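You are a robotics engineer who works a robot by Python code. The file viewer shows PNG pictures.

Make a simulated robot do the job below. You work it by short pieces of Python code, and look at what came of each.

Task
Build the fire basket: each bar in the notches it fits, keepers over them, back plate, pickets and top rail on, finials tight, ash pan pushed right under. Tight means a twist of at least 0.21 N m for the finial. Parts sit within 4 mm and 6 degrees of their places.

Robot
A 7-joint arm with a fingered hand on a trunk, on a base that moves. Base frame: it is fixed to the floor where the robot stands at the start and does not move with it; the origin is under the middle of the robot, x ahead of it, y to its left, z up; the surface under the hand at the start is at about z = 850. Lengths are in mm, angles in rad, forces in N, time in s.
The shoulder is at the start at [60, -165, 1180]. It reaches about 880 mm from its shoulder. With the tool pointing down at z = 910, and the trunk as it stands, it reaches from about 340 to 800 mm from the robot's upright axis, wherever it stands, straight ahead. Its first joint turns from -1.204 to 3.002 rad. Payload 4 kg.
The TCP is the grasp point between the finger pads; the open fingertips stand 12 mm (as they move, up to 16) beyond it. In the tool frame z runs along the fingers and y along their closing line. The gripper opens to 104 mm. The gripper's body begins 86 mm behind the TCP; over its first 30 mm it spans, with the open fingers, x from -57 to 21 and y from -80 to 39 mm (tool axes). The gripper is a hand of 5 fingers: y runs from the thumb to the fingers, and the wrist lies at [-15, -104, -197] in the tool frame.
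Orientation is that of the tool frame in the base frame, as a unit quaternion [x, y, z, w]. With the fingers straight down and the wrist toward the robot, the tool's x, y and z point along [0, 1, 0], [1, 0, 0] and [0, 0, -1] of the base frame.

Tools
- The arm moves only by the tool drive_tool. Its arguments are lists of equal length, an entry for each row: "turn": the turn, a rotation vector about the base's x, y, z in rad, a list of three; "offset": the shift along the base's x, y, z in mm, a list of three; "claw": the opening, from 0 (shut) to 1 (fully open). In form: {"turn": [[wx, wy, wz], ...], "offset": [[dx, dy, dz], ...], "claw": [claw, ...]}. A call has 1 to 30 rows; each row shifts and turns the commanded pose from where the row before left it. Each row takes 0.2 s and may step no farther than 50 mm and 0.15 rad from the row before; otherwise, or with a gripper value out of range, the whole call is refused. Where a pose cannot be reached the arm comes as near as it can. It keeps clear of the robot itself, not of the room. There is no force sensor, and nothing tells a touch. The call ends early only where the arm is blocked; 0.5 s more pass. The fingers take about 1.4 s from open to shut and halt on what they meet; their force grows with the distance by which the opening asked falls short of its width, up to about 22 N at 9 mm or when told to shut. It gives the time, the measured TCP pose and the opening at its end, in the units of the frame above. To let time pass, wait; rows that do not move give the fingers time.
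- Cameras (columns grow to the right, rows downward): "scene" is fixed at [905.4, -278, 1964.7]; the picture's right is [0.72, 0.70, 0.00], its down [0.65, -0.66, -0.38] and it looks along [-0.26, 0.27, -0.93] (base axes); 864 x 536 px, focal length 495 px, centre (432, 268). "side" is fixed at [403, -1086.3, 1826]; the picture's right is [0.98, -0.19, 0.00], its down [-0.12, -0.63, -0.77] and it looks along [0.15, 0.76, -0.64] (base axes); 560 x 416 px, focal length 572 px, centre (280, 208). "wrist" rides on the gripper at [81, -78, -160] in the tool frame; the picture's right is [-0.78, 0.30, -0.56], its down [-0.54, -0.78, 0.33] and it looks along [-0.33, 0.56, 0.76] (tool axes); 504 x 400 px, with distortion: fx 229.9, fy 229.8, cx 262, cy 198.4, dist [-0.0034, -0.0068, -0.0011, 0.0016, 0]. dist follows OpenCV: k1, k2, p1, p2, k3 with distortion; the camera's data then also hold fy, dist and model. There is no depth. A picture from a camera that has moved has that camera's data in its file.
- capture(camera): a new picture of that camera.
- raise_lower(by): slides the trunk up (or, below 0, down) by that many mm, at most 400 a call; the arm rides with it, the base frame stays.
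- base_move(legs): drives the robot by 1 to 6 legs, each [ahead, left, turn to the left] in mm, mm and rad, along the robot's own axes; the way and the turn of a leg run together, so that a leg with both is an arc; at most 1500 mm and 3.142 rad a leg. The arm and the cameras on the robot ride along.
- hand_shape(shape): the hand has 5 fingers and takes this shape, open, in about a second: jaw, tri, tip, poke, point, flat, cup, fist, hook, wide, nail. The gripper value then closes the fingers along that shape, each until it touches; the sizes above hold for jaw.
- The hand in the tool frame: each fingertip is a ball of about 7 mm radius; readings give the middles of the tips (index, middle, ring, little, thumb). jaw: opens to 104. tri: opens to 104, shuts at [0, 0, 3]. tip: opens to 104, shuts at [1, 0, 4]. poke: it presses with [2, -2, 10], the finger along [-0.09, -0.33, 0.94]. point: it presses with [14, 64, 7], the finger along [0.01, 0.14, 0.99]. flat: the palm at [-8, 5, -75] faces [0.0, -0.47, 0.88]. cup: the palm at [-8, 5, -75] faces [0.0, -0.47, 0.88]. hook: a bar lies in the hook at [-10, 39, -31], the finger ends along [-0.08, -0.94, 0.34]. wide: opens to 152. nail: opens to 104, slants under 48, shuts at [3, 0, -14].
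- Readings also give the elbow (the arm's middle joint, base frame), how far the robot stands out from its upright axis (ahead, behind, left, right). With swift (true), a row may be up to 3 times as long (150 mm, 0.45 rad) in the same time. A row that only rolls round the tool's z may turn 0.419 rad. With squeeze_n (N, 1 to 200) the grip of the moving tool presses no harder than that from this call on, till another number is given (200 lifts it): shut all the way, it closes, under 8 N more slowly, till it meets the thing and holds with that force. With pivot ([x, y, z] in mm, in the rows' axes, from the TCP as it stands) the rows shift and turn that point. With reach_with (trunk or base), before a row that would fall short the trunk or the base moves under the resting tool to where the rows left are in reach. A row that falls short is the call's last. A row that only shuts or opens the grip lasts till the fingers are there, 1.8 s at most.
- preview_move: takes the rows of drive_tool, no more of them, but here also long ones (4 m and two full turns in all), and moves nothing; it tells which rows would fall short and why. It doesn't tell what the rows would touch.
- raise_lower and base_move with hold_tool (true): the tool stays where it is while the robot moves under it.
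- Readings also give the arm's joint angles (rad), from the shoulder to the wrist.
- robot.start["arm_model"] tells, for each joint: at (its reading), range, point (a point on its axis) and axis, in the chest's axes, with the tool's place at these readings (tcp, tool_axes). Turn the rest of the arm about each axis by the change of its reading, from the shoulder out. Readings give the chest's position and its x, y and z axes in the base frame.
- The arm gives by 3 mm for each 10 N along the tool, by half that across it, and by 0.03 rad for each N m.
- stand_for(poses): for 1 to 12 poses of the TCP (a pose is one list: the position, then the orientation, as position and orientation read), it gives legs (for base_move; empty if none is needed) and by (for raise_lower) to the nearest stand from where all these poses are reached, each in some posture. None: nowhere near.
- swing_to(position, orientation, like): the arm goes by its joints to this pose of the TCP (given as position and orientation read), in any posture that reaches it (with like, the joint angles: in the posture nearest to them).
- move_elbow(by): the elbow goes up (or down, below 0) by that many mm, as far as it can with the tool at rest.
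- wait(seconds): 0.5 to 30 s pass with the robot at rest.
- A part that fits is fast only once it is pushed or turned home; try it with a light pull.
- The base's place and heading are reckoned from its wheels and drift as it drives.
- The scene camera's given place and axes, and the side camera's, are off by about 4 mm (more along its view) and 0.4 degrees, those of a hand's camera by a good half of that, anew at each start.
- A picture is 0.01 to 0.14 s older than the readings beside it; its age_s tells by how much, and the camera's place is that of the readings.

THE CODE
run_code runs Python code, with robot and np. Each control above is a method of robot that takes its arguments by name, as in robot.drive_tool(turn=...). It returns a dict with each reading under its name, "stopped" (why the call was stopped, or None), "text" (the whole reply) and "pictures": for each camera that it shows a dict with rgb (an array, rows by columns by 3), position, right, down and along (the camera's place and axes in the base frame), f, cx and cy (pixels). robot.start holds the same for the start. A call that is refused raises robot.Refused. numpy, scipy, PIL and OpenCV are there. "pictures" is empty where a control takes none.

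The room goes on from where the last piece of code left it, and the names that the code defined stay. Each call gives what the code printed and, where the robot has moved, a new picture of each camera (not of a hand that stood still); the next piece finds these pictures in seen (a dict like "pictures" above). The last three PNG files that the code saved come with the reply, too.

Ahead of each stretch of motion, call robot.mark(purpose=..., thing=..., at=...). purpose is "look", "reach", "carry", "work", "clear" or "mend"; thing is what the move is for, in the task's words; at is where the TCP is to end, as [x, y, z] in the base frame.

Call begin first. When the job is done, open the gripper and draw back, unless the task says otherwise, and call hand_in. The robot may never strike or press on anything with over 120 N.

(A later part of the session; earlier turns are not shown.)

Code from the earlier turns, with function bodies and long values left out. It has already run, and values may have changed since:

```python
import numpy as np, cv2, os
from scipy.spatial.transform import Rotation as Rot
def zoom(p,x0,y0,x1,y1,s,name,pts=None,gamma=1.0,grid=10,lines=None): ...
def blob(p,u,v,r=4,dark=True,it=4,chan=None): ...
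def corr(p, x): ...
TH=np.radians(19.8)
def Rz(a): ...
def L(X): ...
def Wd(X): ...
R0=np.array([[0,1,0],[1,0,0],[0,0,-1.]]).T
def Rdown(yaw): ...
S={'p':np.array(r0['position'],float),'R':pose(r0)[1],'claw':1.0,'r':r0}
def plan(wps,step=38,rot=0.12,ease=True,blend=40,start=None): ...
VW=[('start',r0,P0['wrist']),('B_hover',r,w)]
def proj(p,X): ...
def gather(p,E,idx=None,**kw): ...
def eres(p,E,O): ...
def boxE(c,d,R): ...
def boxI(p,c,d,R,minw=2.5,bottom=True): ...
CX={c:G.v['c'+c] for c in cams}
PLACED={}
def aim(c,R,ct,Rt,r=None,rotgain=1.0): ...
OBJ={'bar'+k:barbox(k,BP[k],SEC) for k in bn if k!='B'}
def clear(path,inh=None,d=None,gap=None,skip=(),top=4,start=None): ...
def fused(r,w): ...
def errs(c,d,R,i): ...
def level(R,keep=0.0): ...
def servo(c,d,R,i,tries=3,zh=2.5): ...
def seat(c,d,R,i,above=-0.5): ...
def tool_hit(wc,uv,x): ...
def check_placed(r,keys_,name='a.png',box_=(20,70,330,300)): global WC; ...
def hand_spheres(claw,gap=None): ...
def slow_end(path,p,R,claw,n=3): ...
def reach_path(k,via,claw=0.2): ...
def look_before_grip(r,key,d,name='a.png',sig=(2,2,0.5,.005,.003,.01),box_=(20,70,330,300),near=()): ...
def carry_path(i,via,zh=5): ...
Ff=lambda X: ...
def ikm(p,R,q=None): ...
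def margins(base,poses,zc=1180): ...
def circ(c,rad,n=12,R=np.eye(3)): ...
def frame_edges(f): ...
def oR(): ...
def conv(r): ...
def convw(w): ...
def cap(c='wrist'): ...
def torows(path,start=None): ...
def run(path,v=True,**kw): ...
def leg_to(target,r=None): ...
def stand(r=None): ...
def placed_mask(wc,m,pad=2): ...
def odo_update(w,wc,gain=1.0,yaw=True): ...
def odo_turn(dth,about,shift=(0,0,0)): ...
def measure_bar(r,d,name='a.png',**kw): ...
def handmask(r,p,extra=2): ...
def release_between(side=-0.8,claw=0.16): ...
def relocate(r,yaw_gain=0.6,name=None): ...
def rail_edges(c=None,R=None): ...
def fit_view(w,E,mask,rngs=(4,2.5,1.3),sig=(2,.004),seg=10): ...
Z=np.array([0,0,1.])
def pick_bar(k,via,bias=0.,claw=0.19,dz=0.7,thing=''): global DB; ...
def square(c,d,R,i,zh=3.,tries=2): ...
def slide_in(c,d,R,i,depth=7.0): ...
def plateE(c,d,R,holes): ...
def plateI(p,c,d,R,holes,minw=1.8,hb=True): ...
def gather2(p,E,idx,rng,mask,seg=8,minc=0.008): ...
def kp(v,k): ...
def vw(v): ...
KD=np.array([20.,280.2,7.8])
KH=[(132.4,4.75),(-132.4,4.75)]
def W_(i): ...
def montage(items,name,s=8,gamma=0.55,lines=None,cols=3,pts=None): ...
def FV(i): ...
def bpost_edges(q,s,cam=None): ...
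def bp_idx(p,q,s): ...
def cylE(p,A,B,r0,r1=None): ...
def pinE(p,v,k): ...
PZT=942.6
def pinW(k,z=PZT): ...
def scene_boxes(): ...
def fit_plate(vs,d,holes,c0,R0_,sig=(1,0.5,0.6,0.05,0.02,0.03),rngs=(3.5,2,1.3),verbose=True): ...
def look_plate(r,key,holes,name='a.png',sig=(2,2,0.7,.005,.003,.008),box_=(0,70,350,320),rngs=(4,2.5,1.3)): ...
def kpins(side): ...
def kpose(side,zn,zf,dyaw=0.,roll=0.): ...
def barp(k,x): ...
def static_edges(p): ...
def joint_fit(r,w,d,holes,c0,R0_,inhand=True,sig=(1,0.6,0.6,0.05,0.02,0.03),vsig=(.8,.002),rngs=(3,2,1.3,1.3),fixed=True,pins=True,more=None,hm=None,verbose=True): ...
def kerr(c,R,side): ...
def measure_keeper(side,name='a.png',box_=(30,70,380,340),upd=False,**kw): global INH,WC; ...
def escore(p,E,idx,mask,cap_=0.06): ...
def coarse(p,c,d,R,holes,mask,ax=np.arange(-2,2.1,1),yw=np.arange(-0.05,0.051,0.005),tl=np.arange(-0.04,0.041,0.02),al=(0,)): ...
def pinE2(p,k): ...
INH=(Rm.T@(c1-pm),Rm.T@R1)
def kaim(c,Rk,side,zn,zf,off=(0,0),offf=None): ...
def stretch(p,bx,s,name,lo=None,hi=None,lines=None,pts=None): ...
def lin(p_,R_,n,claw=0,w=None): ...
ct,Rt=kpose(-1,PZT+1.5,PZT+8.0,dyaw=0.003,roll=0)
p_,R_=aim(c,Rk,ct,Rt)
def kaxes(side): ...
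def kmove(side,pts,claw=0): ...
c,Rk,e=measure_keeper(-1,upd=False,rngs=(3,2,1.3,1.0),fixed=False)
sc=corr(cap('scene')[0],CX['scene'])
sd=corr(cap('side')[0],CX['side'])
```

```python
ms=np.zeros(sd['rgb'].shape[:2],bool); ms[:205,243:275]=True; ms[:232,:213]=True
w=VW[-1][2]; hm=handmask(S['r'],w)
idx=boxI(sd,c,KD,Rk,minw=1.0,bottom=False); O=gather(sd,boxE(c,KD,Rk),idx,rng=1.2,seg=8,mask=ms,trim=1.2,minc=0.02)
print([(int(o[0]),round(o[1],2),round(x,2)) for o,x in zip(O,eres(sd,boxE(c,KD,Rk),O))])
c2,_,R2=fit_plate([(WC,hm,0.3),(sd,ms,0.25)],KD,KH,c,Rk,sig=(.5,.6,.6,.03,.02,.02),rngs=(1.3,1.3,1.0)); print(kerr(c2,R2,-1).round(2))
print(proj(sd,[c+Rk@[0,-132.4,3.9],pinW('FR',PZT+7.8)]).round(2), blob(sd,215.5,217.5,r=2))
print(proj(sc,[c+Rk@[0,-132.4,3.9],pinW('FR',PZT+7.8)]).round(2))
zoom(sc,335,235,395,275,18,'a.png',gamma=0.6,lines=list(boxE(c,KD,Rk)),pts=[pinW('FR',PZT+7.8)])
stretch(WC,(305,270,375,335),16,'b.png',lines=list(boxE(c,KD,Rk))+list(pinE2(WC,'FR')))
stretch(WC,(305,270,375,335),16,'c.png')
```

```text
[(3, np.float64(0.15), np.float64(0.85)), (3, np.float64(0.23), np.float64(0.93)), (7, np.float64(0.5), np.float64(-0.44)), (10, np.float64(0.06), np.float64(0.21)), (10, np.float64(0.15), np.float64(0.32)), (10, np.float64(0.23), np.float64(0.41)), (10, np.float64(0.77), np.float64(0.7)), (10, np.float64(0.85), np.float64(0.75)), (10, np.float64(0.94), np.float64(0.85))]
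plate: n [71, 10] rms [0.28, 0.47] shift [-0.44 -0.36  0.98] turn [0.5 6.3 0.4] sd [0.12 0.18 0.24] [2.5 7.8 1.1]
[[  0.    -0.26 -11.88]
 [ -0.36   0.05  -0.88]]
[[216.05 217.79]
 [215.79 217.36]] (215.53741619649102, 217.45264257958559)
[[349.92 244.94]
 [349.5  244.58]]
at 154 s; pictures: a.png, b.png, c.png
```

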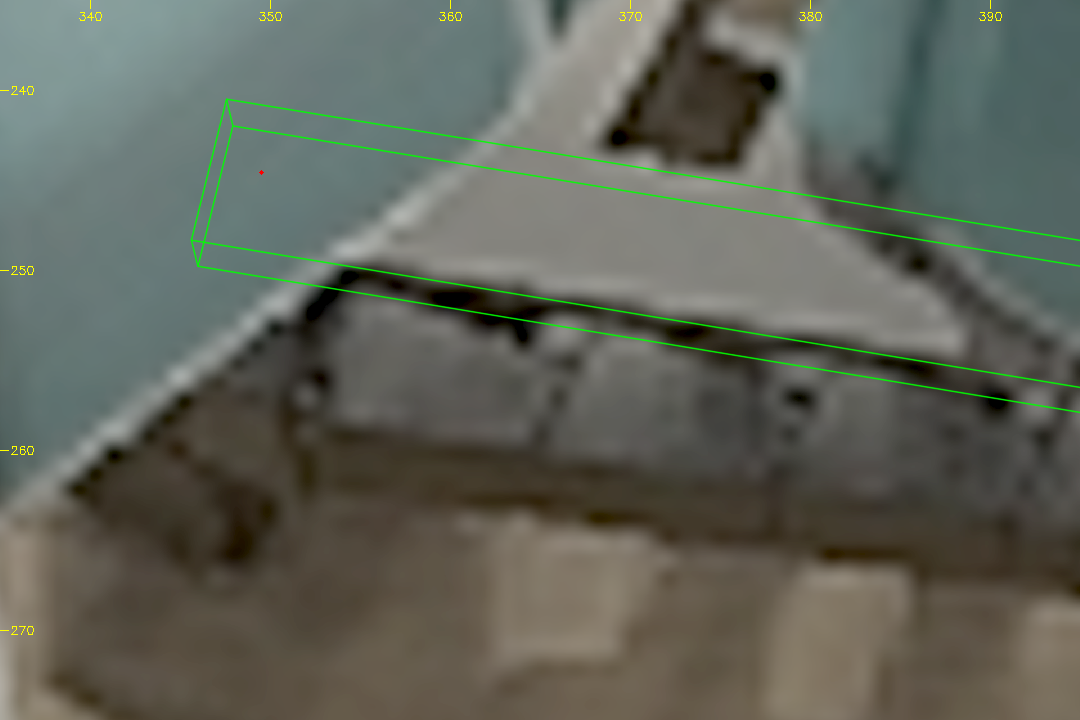

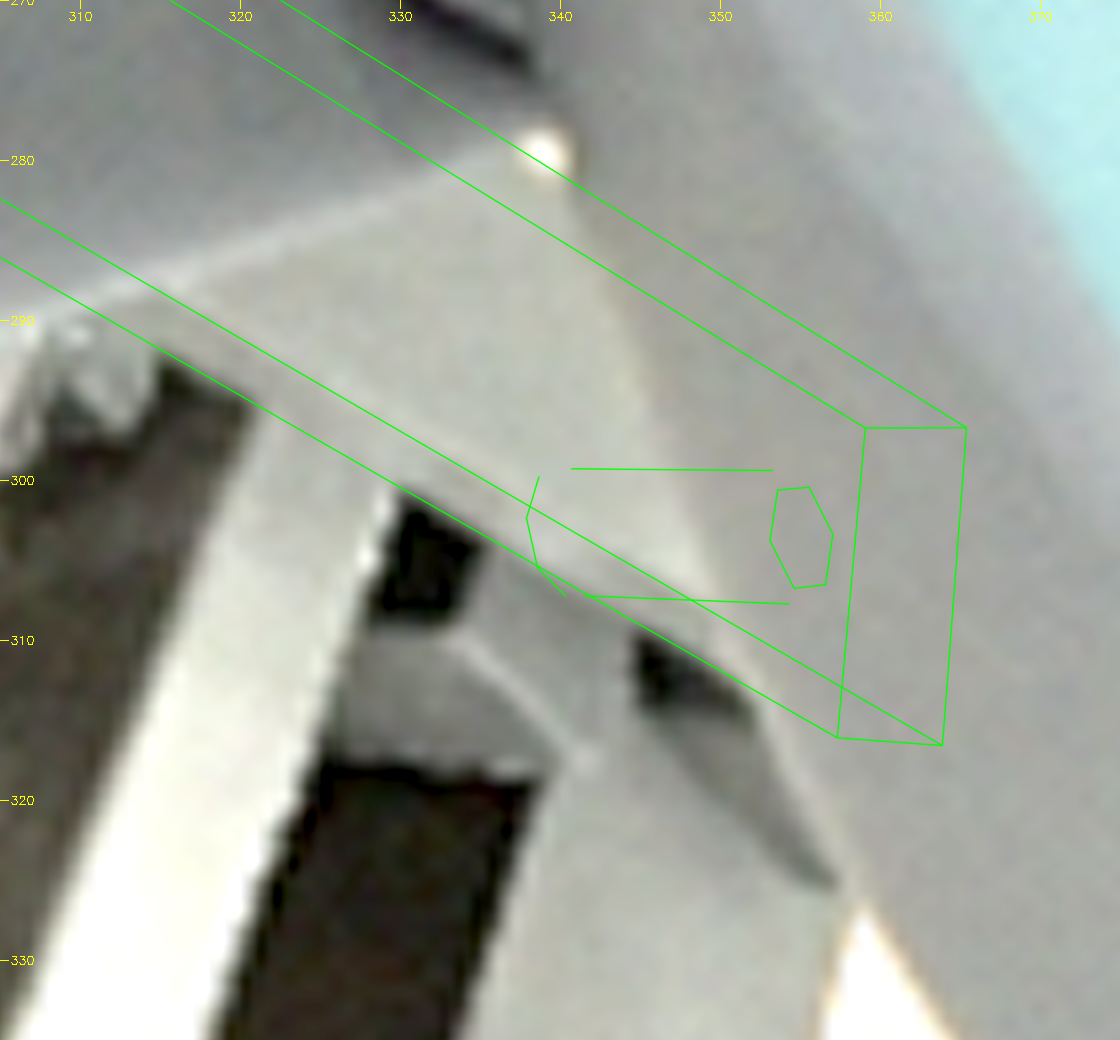

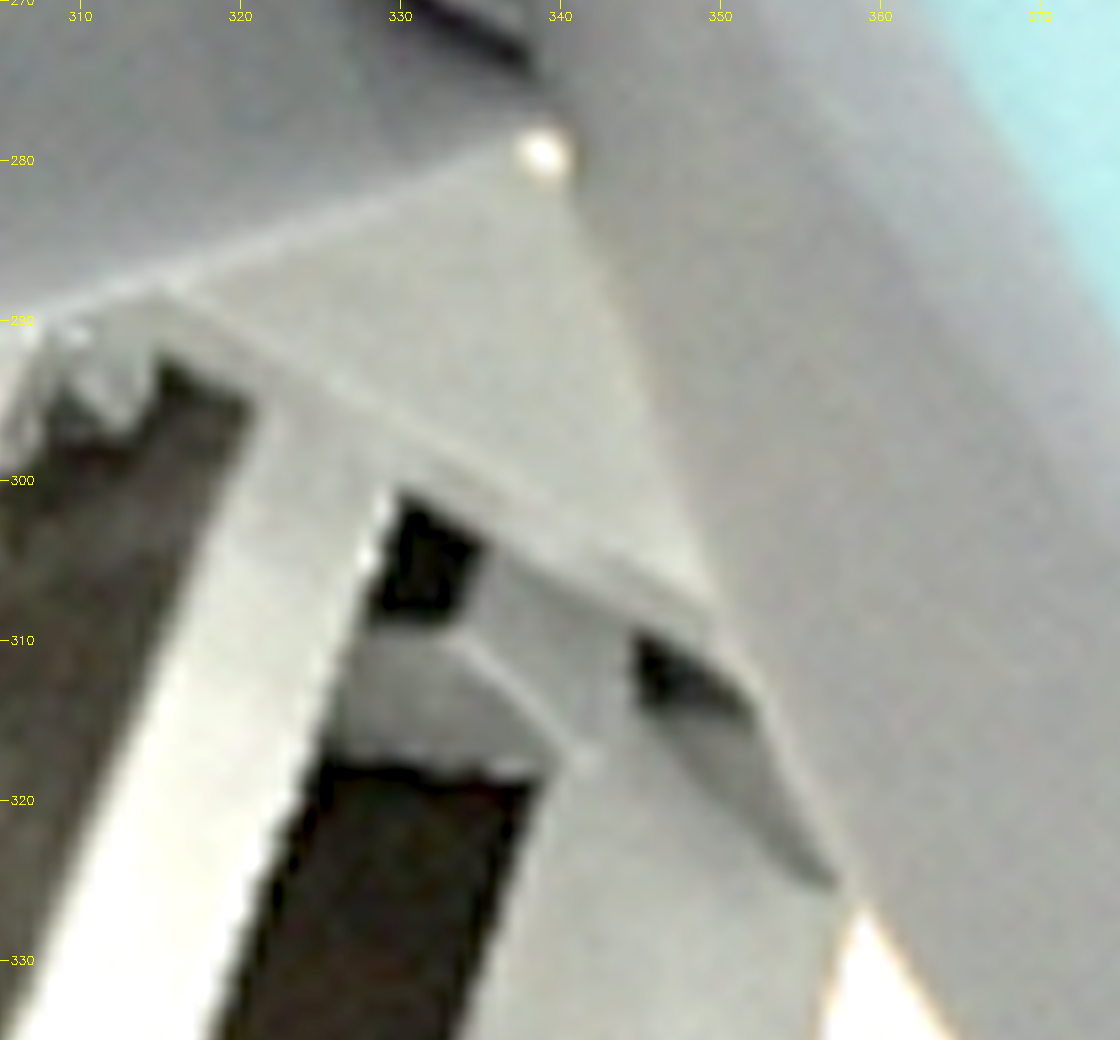

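```python
r=kmove(-1,[(0.6,-0.1,0,0.002),(1.2,-0.2,-0.3,0.005),(0.8,-0.2,-1.0,0.003)])
c,Rk,e=measure_keeper(-1,upd=False,rngs=(3,2,1.3,1.0),fixed=False)
sd=corr(cap('side')[0],CX['side'])
montage([(sd,(195,165,315,245))],'b.png',s=10)
```

```text
t=154.5 pos [560.2  15.5 944.3] err [-1.1  1.2  0.1] rot err [-7.1 -1.2 -2.5] gap 13.3 q [ 1.86  0.46 -2.1   1.6  -1.51  1.79 -0.33] 
n [58, 0, 157, 71] rms [0.9, 0.5, 1.1] view [ 0.6   0.57 -0.06] [1.1 1.7 0.4] 
 shift [-0.18 -0.07 -0.16] turn [-21.6 -10.3  -4. ] sd [0.22 0.31 0.5 ] [7.4 8.7 3.1] [0.27 0.32 0.17]
hole-pin (across,along,up): near [  0.76  -0.67 -14.06] far [-0.35 -0.24 -0.54] roll -17 chest [90.4, -269.9, 1184.4]
at 155 s; pictures: scene, wrist, side, a.png, b.png
```

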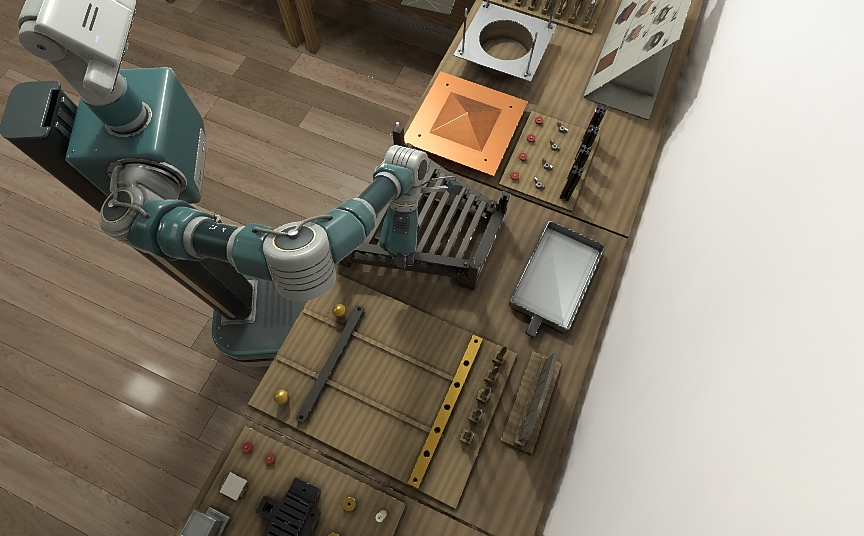

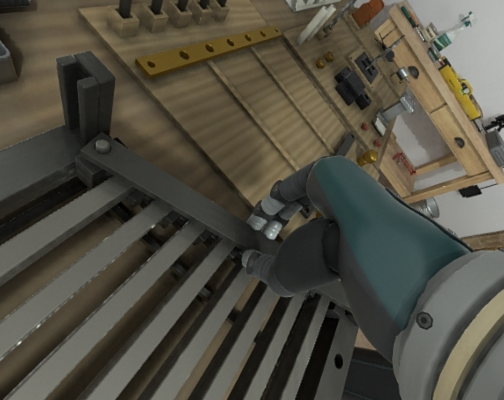

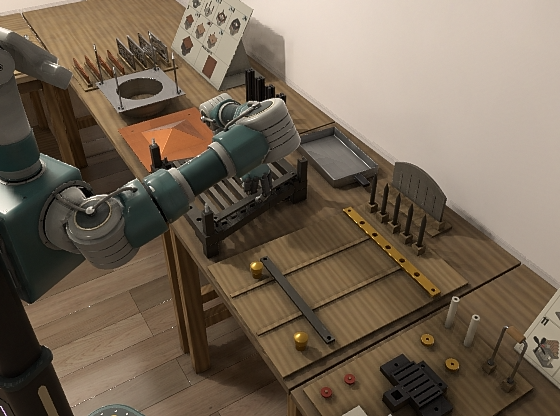

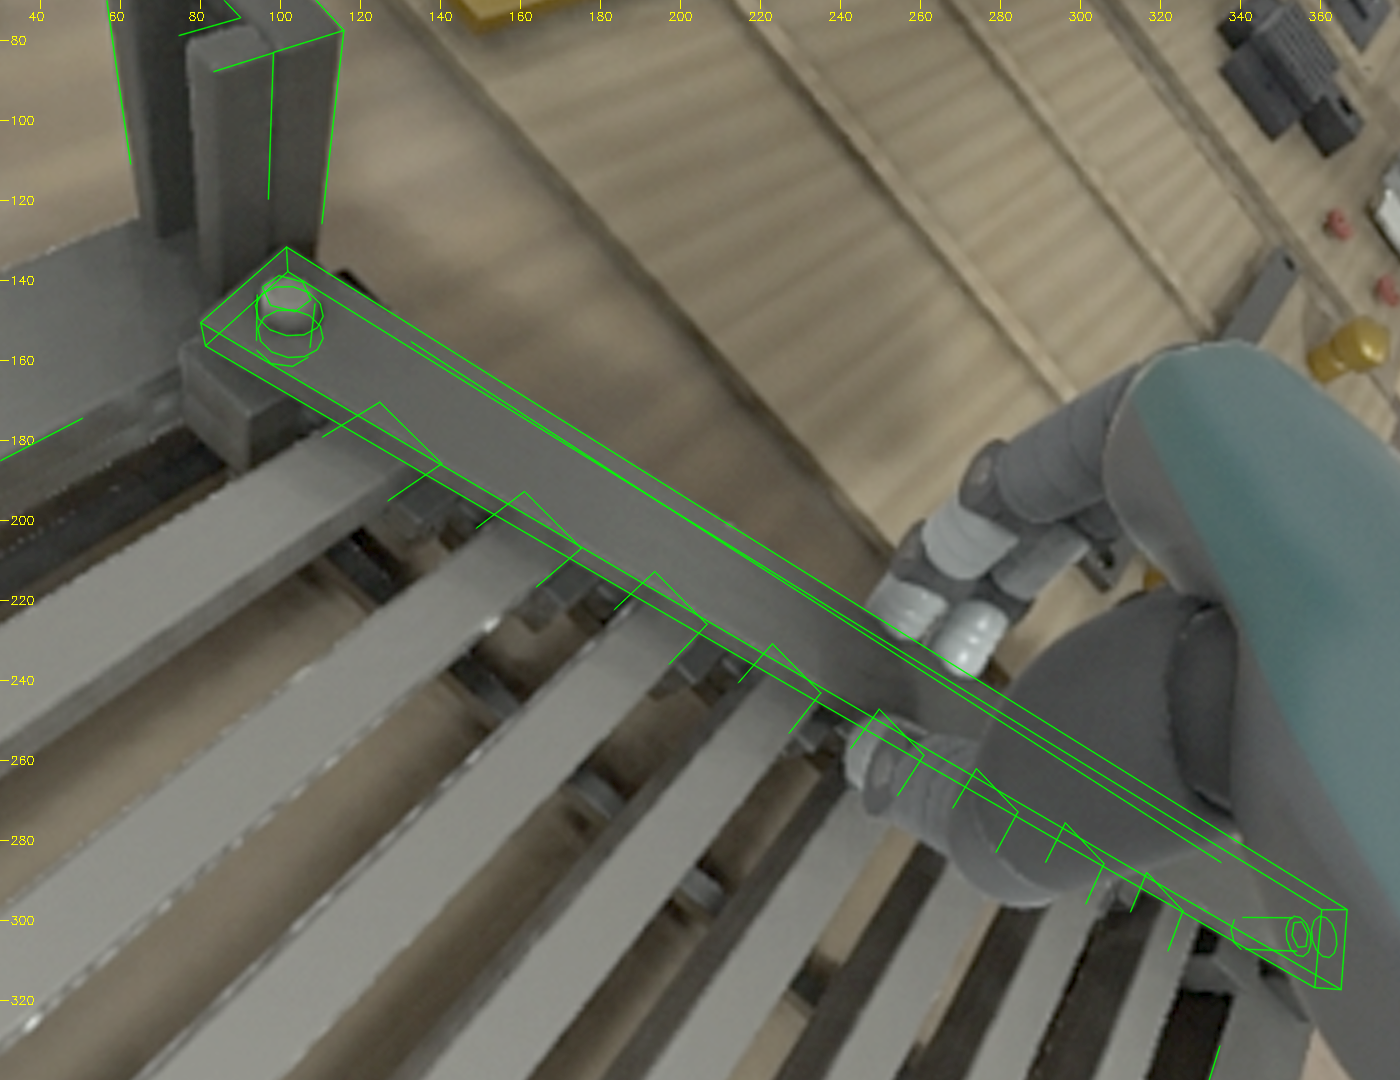

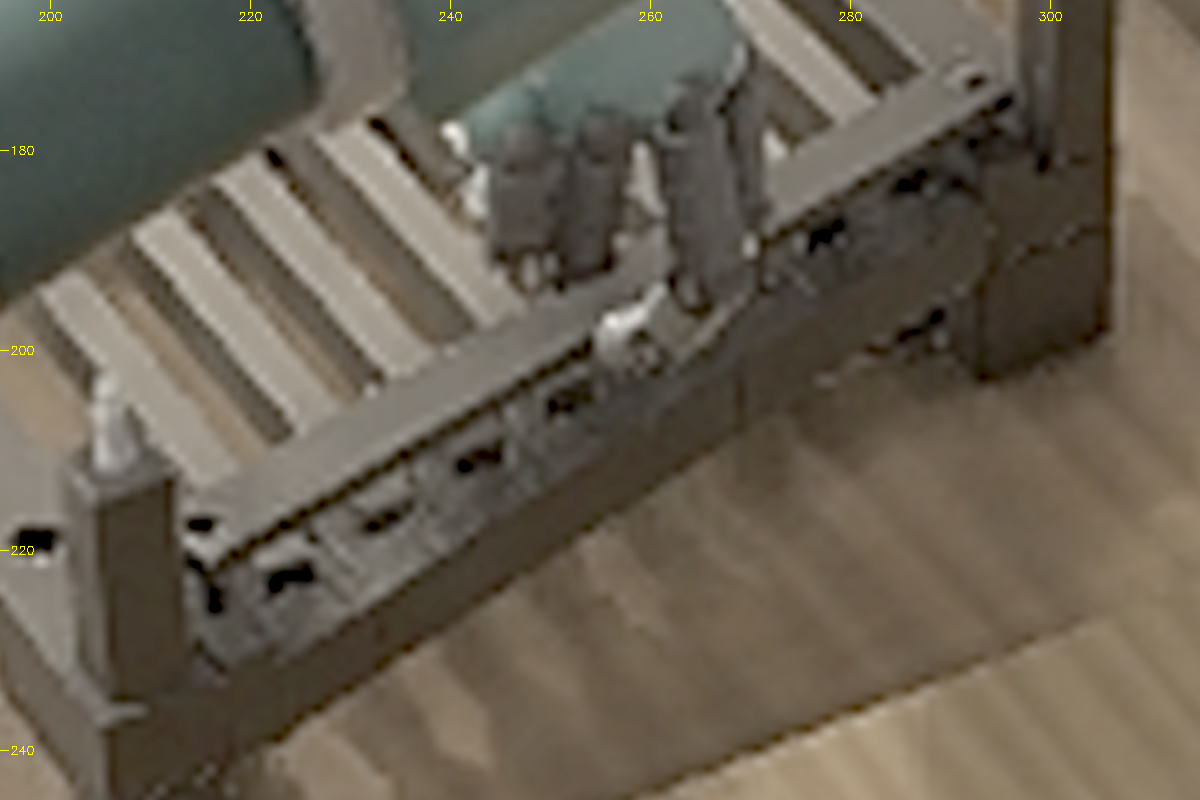

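```python
r=kmove(-1,[(0.7,0.1,0,0.002),(1.4,0.2,0,0.004),(2.0,0.3,0,0.006)])
c,Rk,e=measure_keeper(-1,upd=False,rngs=(3,2,1.3,1.0),fixed=False)
sd=corr(cap('side')[0],CX['side'])
montage([(sd,(195,165,315,245))],'b.png',s=10)
```

```text
t=155.4 pos [562.   13.7 944.7] err [-0.7  0.9  0.5] rot err [-8.3  2.5 -4. ] gap 13.0 q [ 1.86  0.46 -2.1   1.6  -1.52  1.78 -0.34] 
n [56, 0, 163, 72] rms [0.9, 0.6, 1.0] view [0.14 0.09 0.38] [1.8 1.1 1.2] 
 shift [-0.52 -1.06 -0.53] turn [10.  -9.2 -0.6] sd [0.22 0.27 0.5 ] [7.3 8.6 3.1] [0.27 0.31 0.17]
hole-pin (across,along,up): near [  1.5   -0.8  -10.98] far [ 3.05 -0.65 -5.12] roll -15 chest [90.1, -269.7, 1184.4]
at 155 s; pictures: scene, wrist, side, a.png, b.png
```

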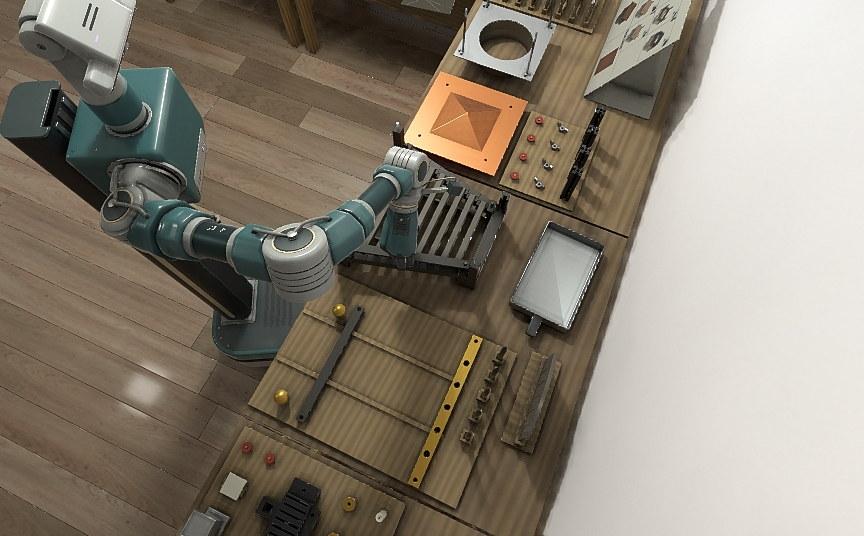

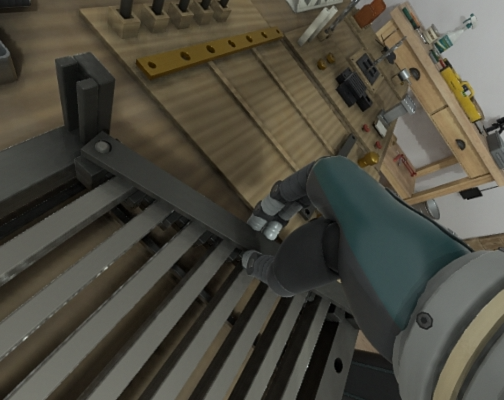

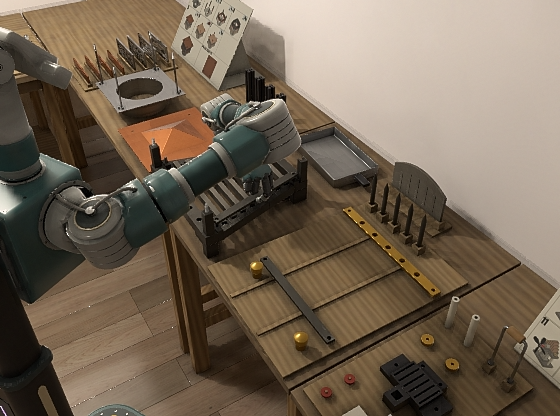

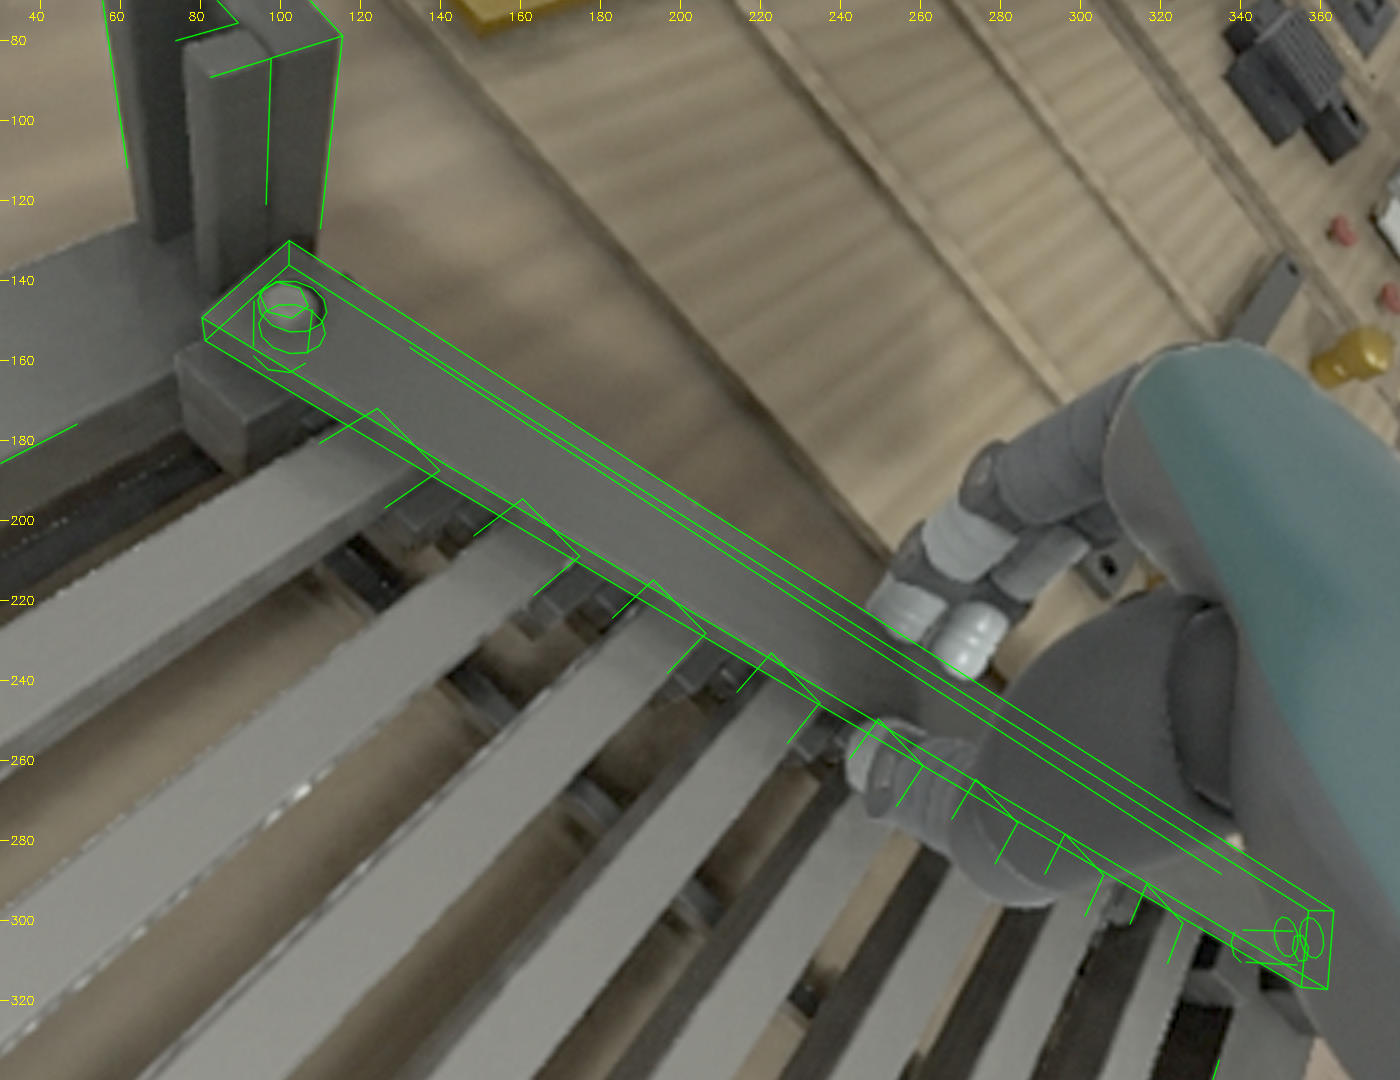

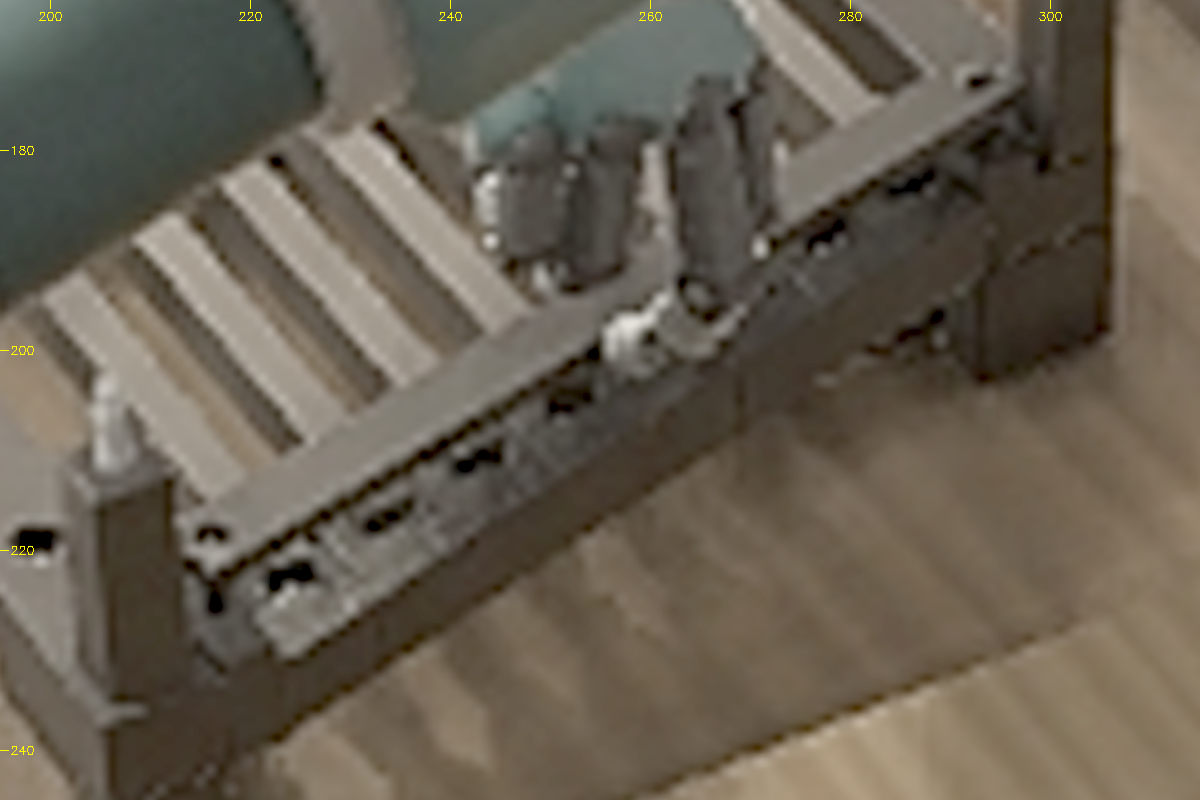

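```python
x_,y_=kaxes(-1); p_=S['p']-1.2*x_+Z*-9.8; R_=Rot.from_rotvec(x_*0.02).as_matrix()@Rz(-0.004)@S['R']
r=run(lin(p_,R_,4))
c,Rk,e=measure_keeper(-1,upd=False,rngs=(3,2,1.3,1.0),fixed=False)
sd=corr(cap('side')[0],CX['side'])
montage([(sd,(195,165,315,245))],'b.png',s=10)
```

```text
t=156.5 pos [562.3  15.3 935.2] err [0.3 1.5 0.8] rot err [-2.8  5.6 -4.6] gap 13.0 q [ 1.84  0.46 -2.11  1.61 -1.53  1.77 -0.31] 
n [56, 0, 161, 59] rms [0.9, 0.6, 1.9] view [0.54 0.39 0.17] [1.6 1.6 1.2] 
 shift [-0.8   0.52 -0.38] turn [-23.7 -49.5  -6.5] sd [0.23 0.36 0.51] [ 8.4 10.7  3.4] [0.26 0.29 0.14]
hole-pin (across,along,up): near [  1.86   1.33 -20.97] far [  0.08   1.57 -11.81] roll -49 chest [89.9, -270.1, 1184.5]
at 157 s; pictures: scene, wrist, side, a.png, b.png
```

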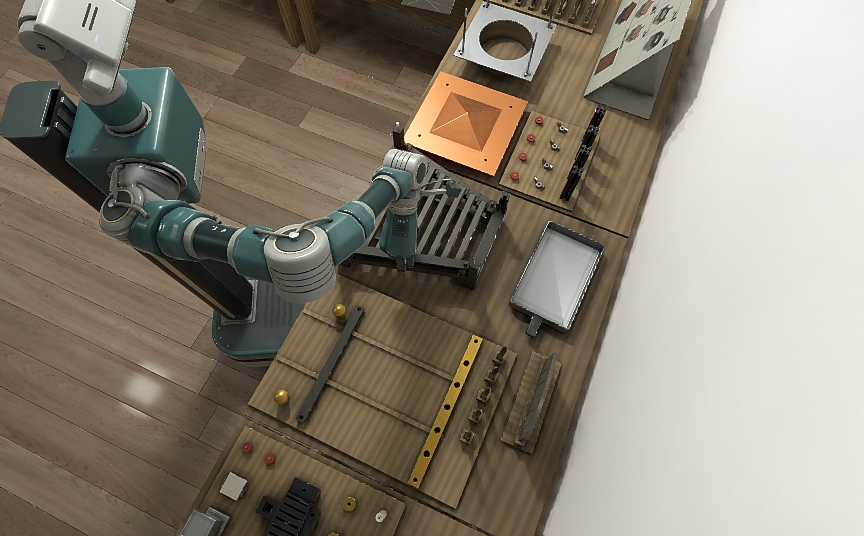

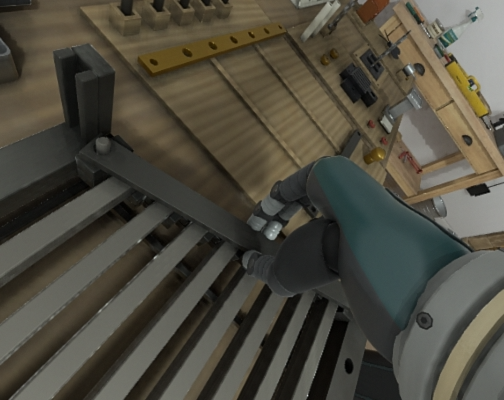

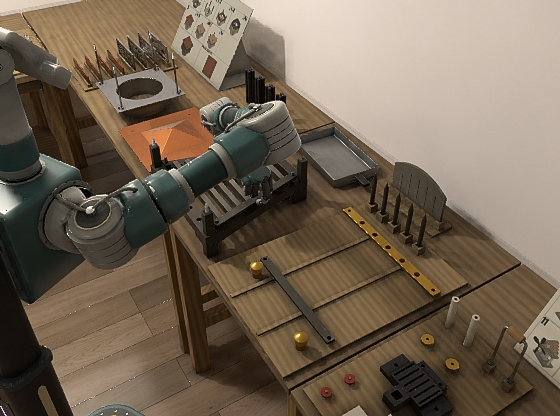

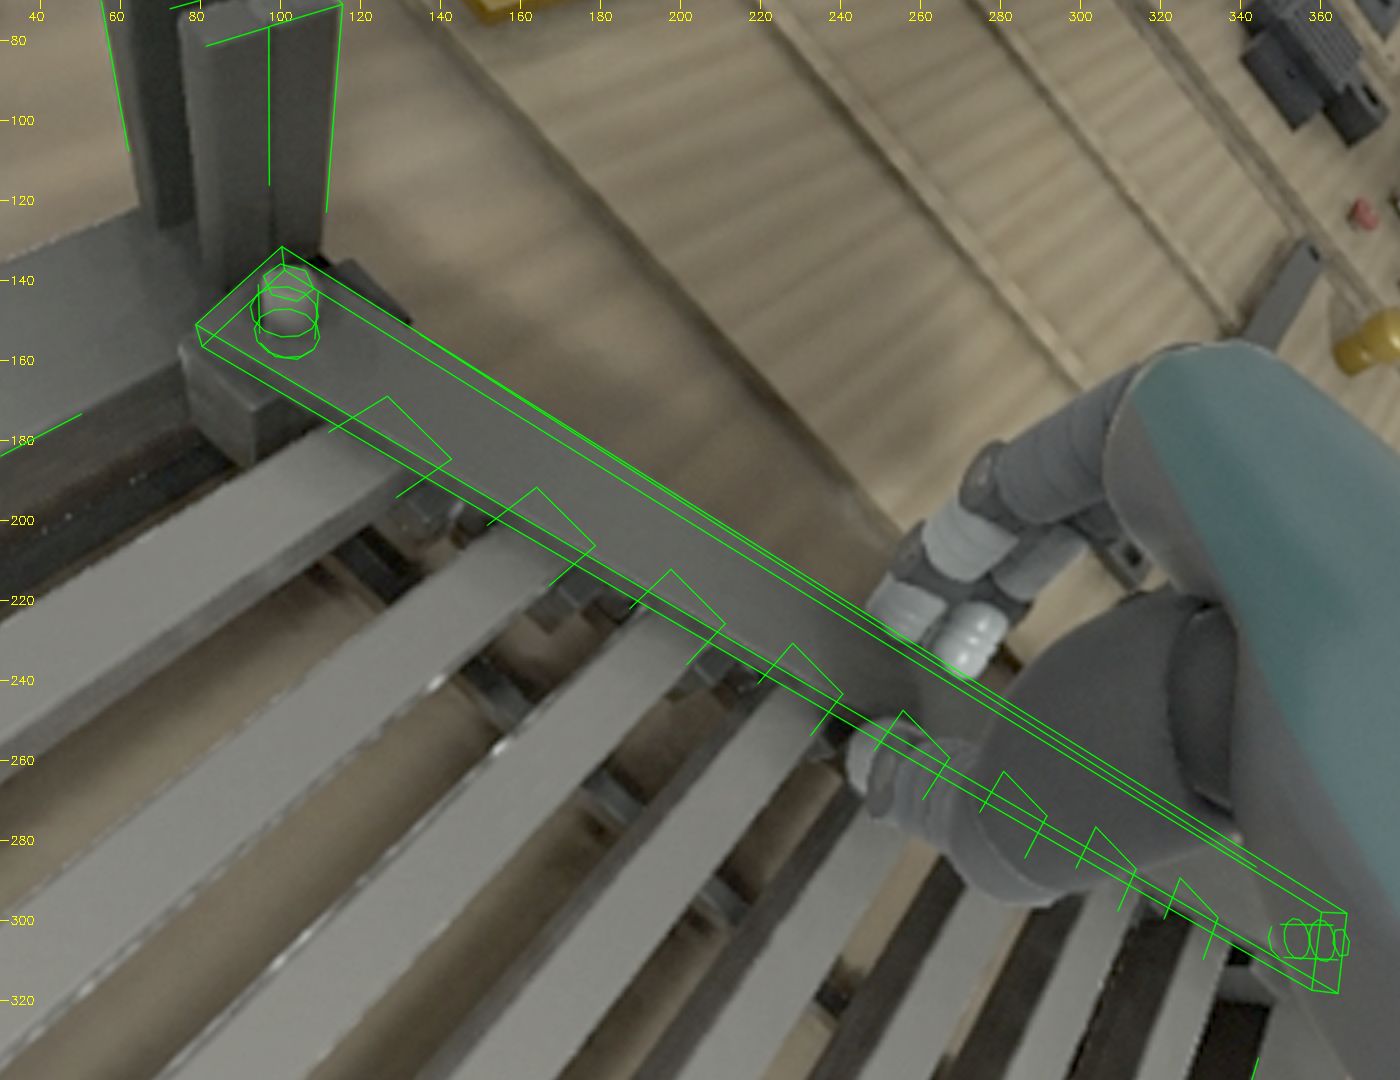

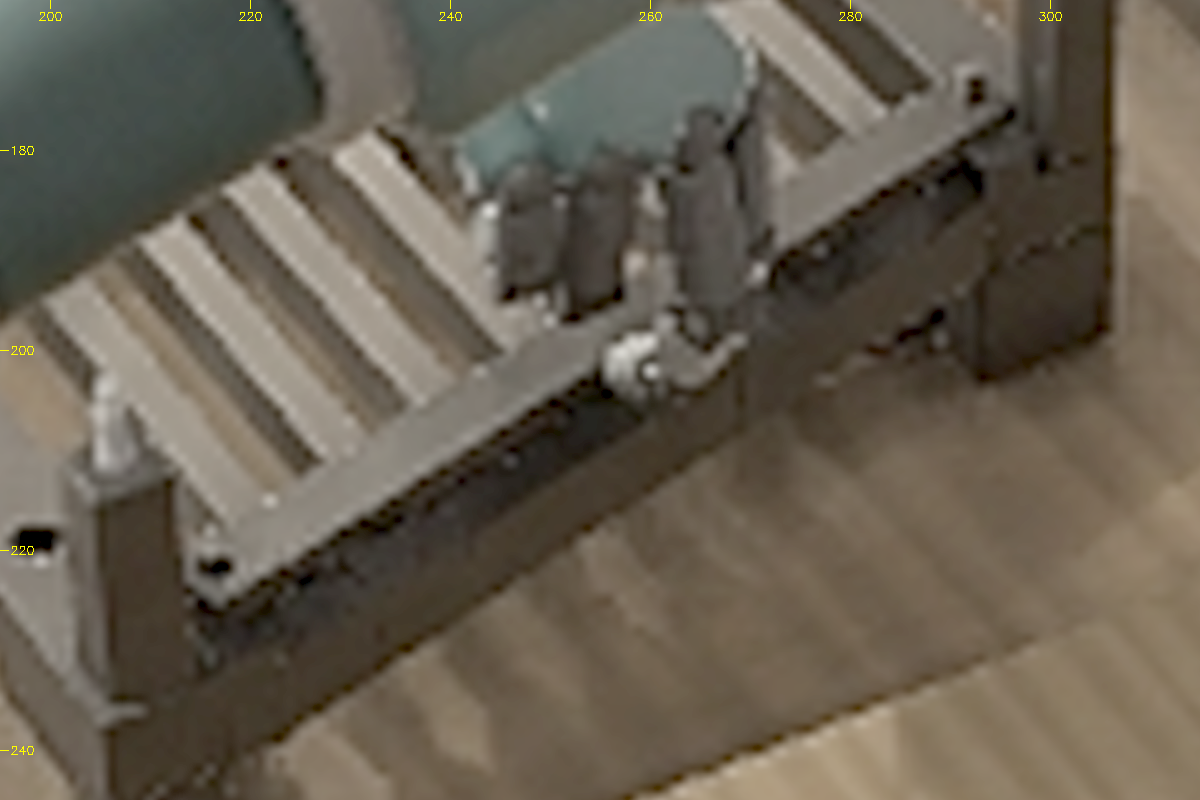

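```python
p_=S['p'].copy(); R_=S['R']
robot.mark(purpose='clear',thing='first keeper',at=(p_+[0,0,35]).tolist())
r=run([(p_+[0,0,0.3],R_,0.26),(p_+[0,0,1.5],R_,0.26),(p_+[0,0,4],R_,0.26),(p_+[0,0,14],R_,0.26),(p_+[0,0,35],R_,0.26)])
ck,Rk=kpose(-1,924,924)
w,_=cap(); w=fused(r,w); VW.append(('kc',r,w))
c,d,Rk,WC,E,b=joint_fit(r,w,KD,KH,ck,Rk,inhand=False,sig=(1,1,1.5,.02,.01,.01),fixed=True,rngs=(3,2,1.3))
print(kerr(c,Rk,-1).round(2))
zoom(WC,30,70,380,340,4,'a.png',gamma=0.6,grid=20,lines=list(plateE(c,d,Rk,KH)))
sd=corr(cap('side')[0],CX['side'])
montage([(sd,(195,165,315,245))],'b.png',s=10)
```

```text
t=158.8 pos [561.7  15.  969.4] err [-0.3  1.2 -0. ] rot err [-0.9  6.2 -2. ] gap 25.3 q [ 1.9   0.48 -2.08  1.62 -1.5   1.82 -0.34] 
n [56, 1, 128, 84, 6, 14] rms [1.0, 0.9, 0.7, 1.5, 0.5, 0.6] view [ 1.12 -0.05 -0.08] [0.2 2.7 0.9] 
 shift [ 1.13 -0.32  0.95] turn [-0.7  4.6  1.6] sd [0.19 0.17 0.23] [2.3 9.  1.3] [0.32 0.34 0.17]
[[  0.9   -0.36 -17.75]
 [  1.32  -0.28 -17.56]]
at 159 s; pictures: scene, wrist, side, a.png, b.png
```

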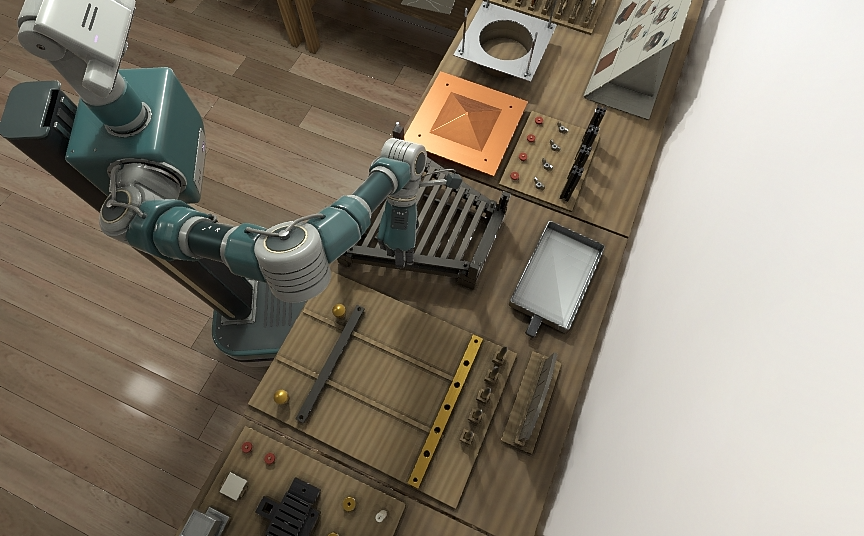

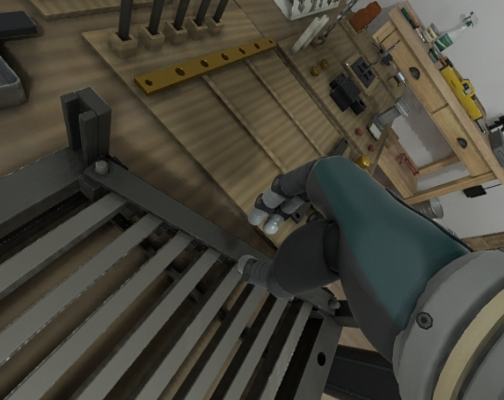

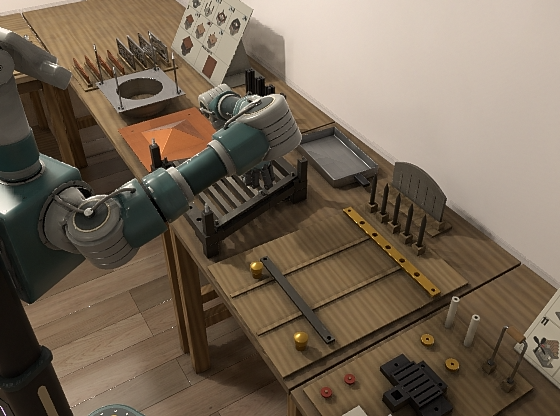

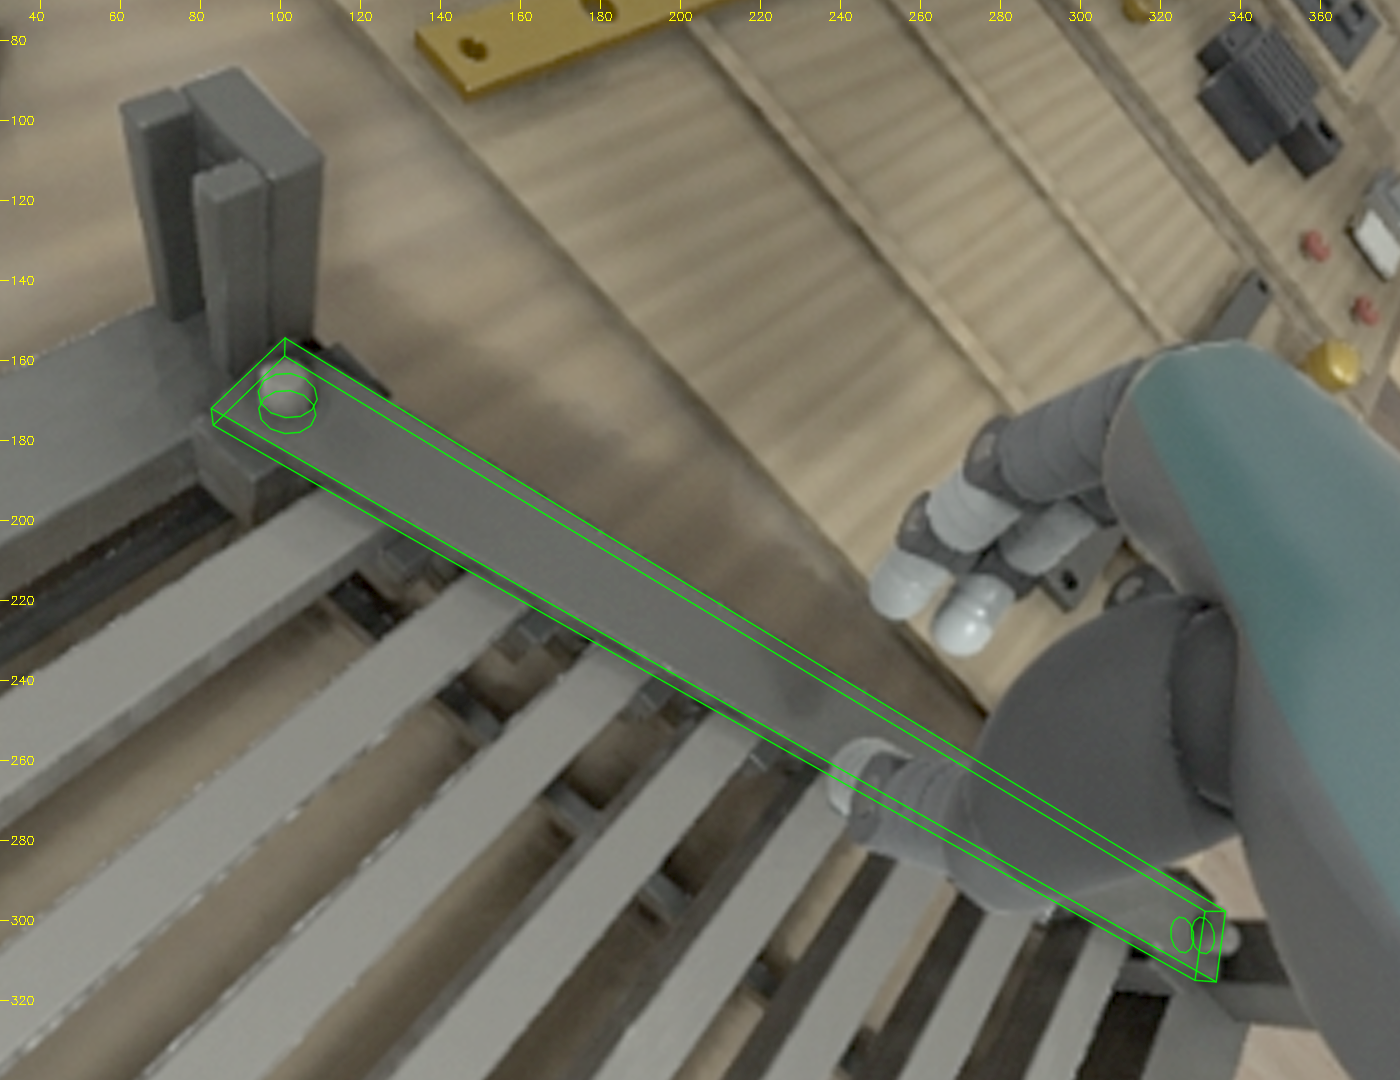

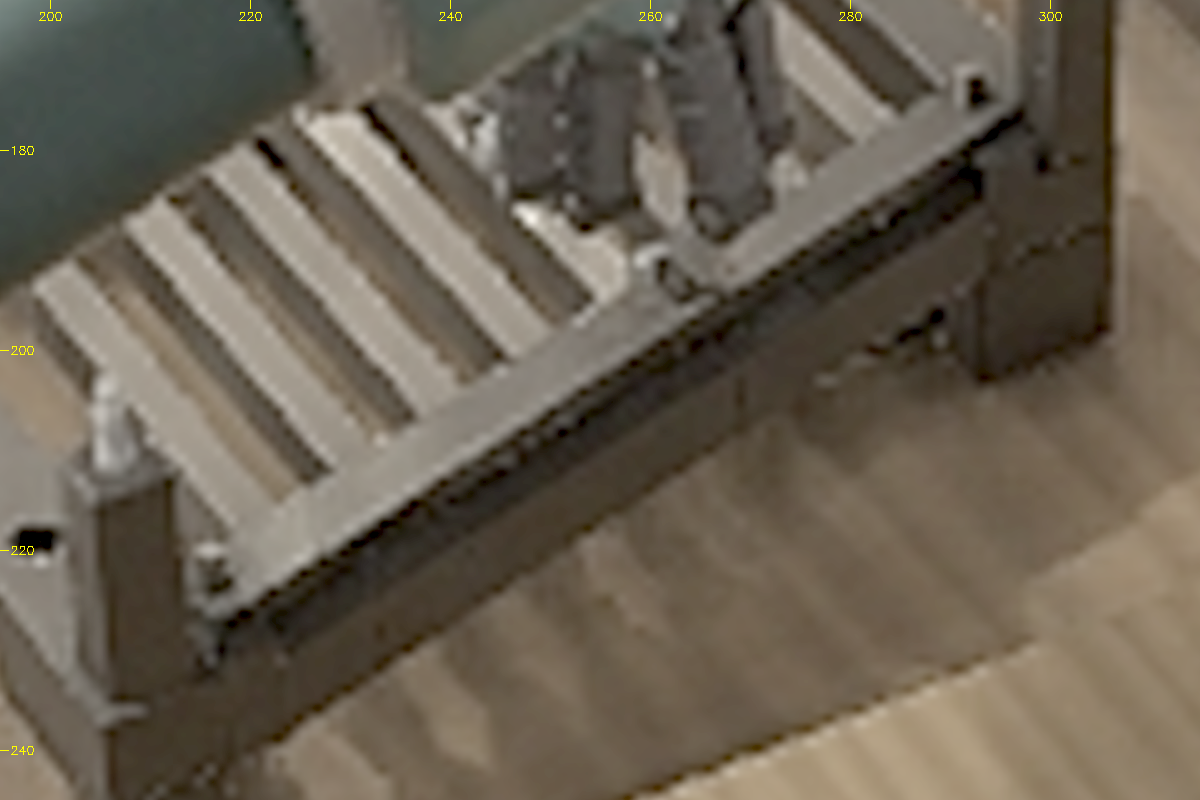

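```python
PLACED['KR']=(c,KD.copy(),Rk)
print('far pin pred',proj(WC,pinW('FR')).round(1))
sc=corr(cap('scene')[0],CX['scene'])
c,d,R=OBJ['keep2']
c,d,R=fit_plate([(sc,None,0.3),(sd,None,0.3)],KD,KH,c,R,sig=(2,2,0.1,.001,.001,.01),rngs=(1,1,1)); OBJ['keep2']=(c,d,R); print(L(c))
Rg=R@R0; pg=c+R@[0.8,0,3.6]
pth=plan([(S['p']+Wd([8,-12,14]),Rz(0.08)@S['R'],0.25),(Wd([535,-290,985]),Rdown(TH-0.55),0.25),(Wd([510,-420,965]),Rg,0.25),(pg+[0,0,55],Rg,0.25),(pg+[0,0,24],Rg,0.25)],blend=45)
clear(pth+[(pg,Rg,0.25)],top=6); print(len(pth),pg)
print(margins(stand(),[('',p,R_) for p,R_,_ in pth[::2]]+[('',pg,Rg)],1182).round(2))
print(stand())
```

```text
far pin pred [[337.1 305. ]]
plate: n [16, 15] rms [0.27, 0.26] shift [-0.29 -0.04  0.01] turn [-0.2 -0.   1.4] sd [0.15 0.42 0.1 ] [1. 1. 2.]
[ 473.41666093 -451.93445299  868.41372413]
clear: hand-keep2 1.9@15, hand-table 11.0@15, hand-pKR 30.9@0, hand-pC 39.9@0, hand-pG 40.6@0, hand-strR 46.2@0 of 16
15 [ 599.26810165 -264.57975347  872.01372912]
[0.32 0.34 0.36 0.36 0.23 0.16 0.09 0.11 0.14]
(np.float64(-9.836486639891422), np.float64(-286.21786625225525), np.float64(0.841851250289334))
at 159 s; pictures: none, as the robot has not moved
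```

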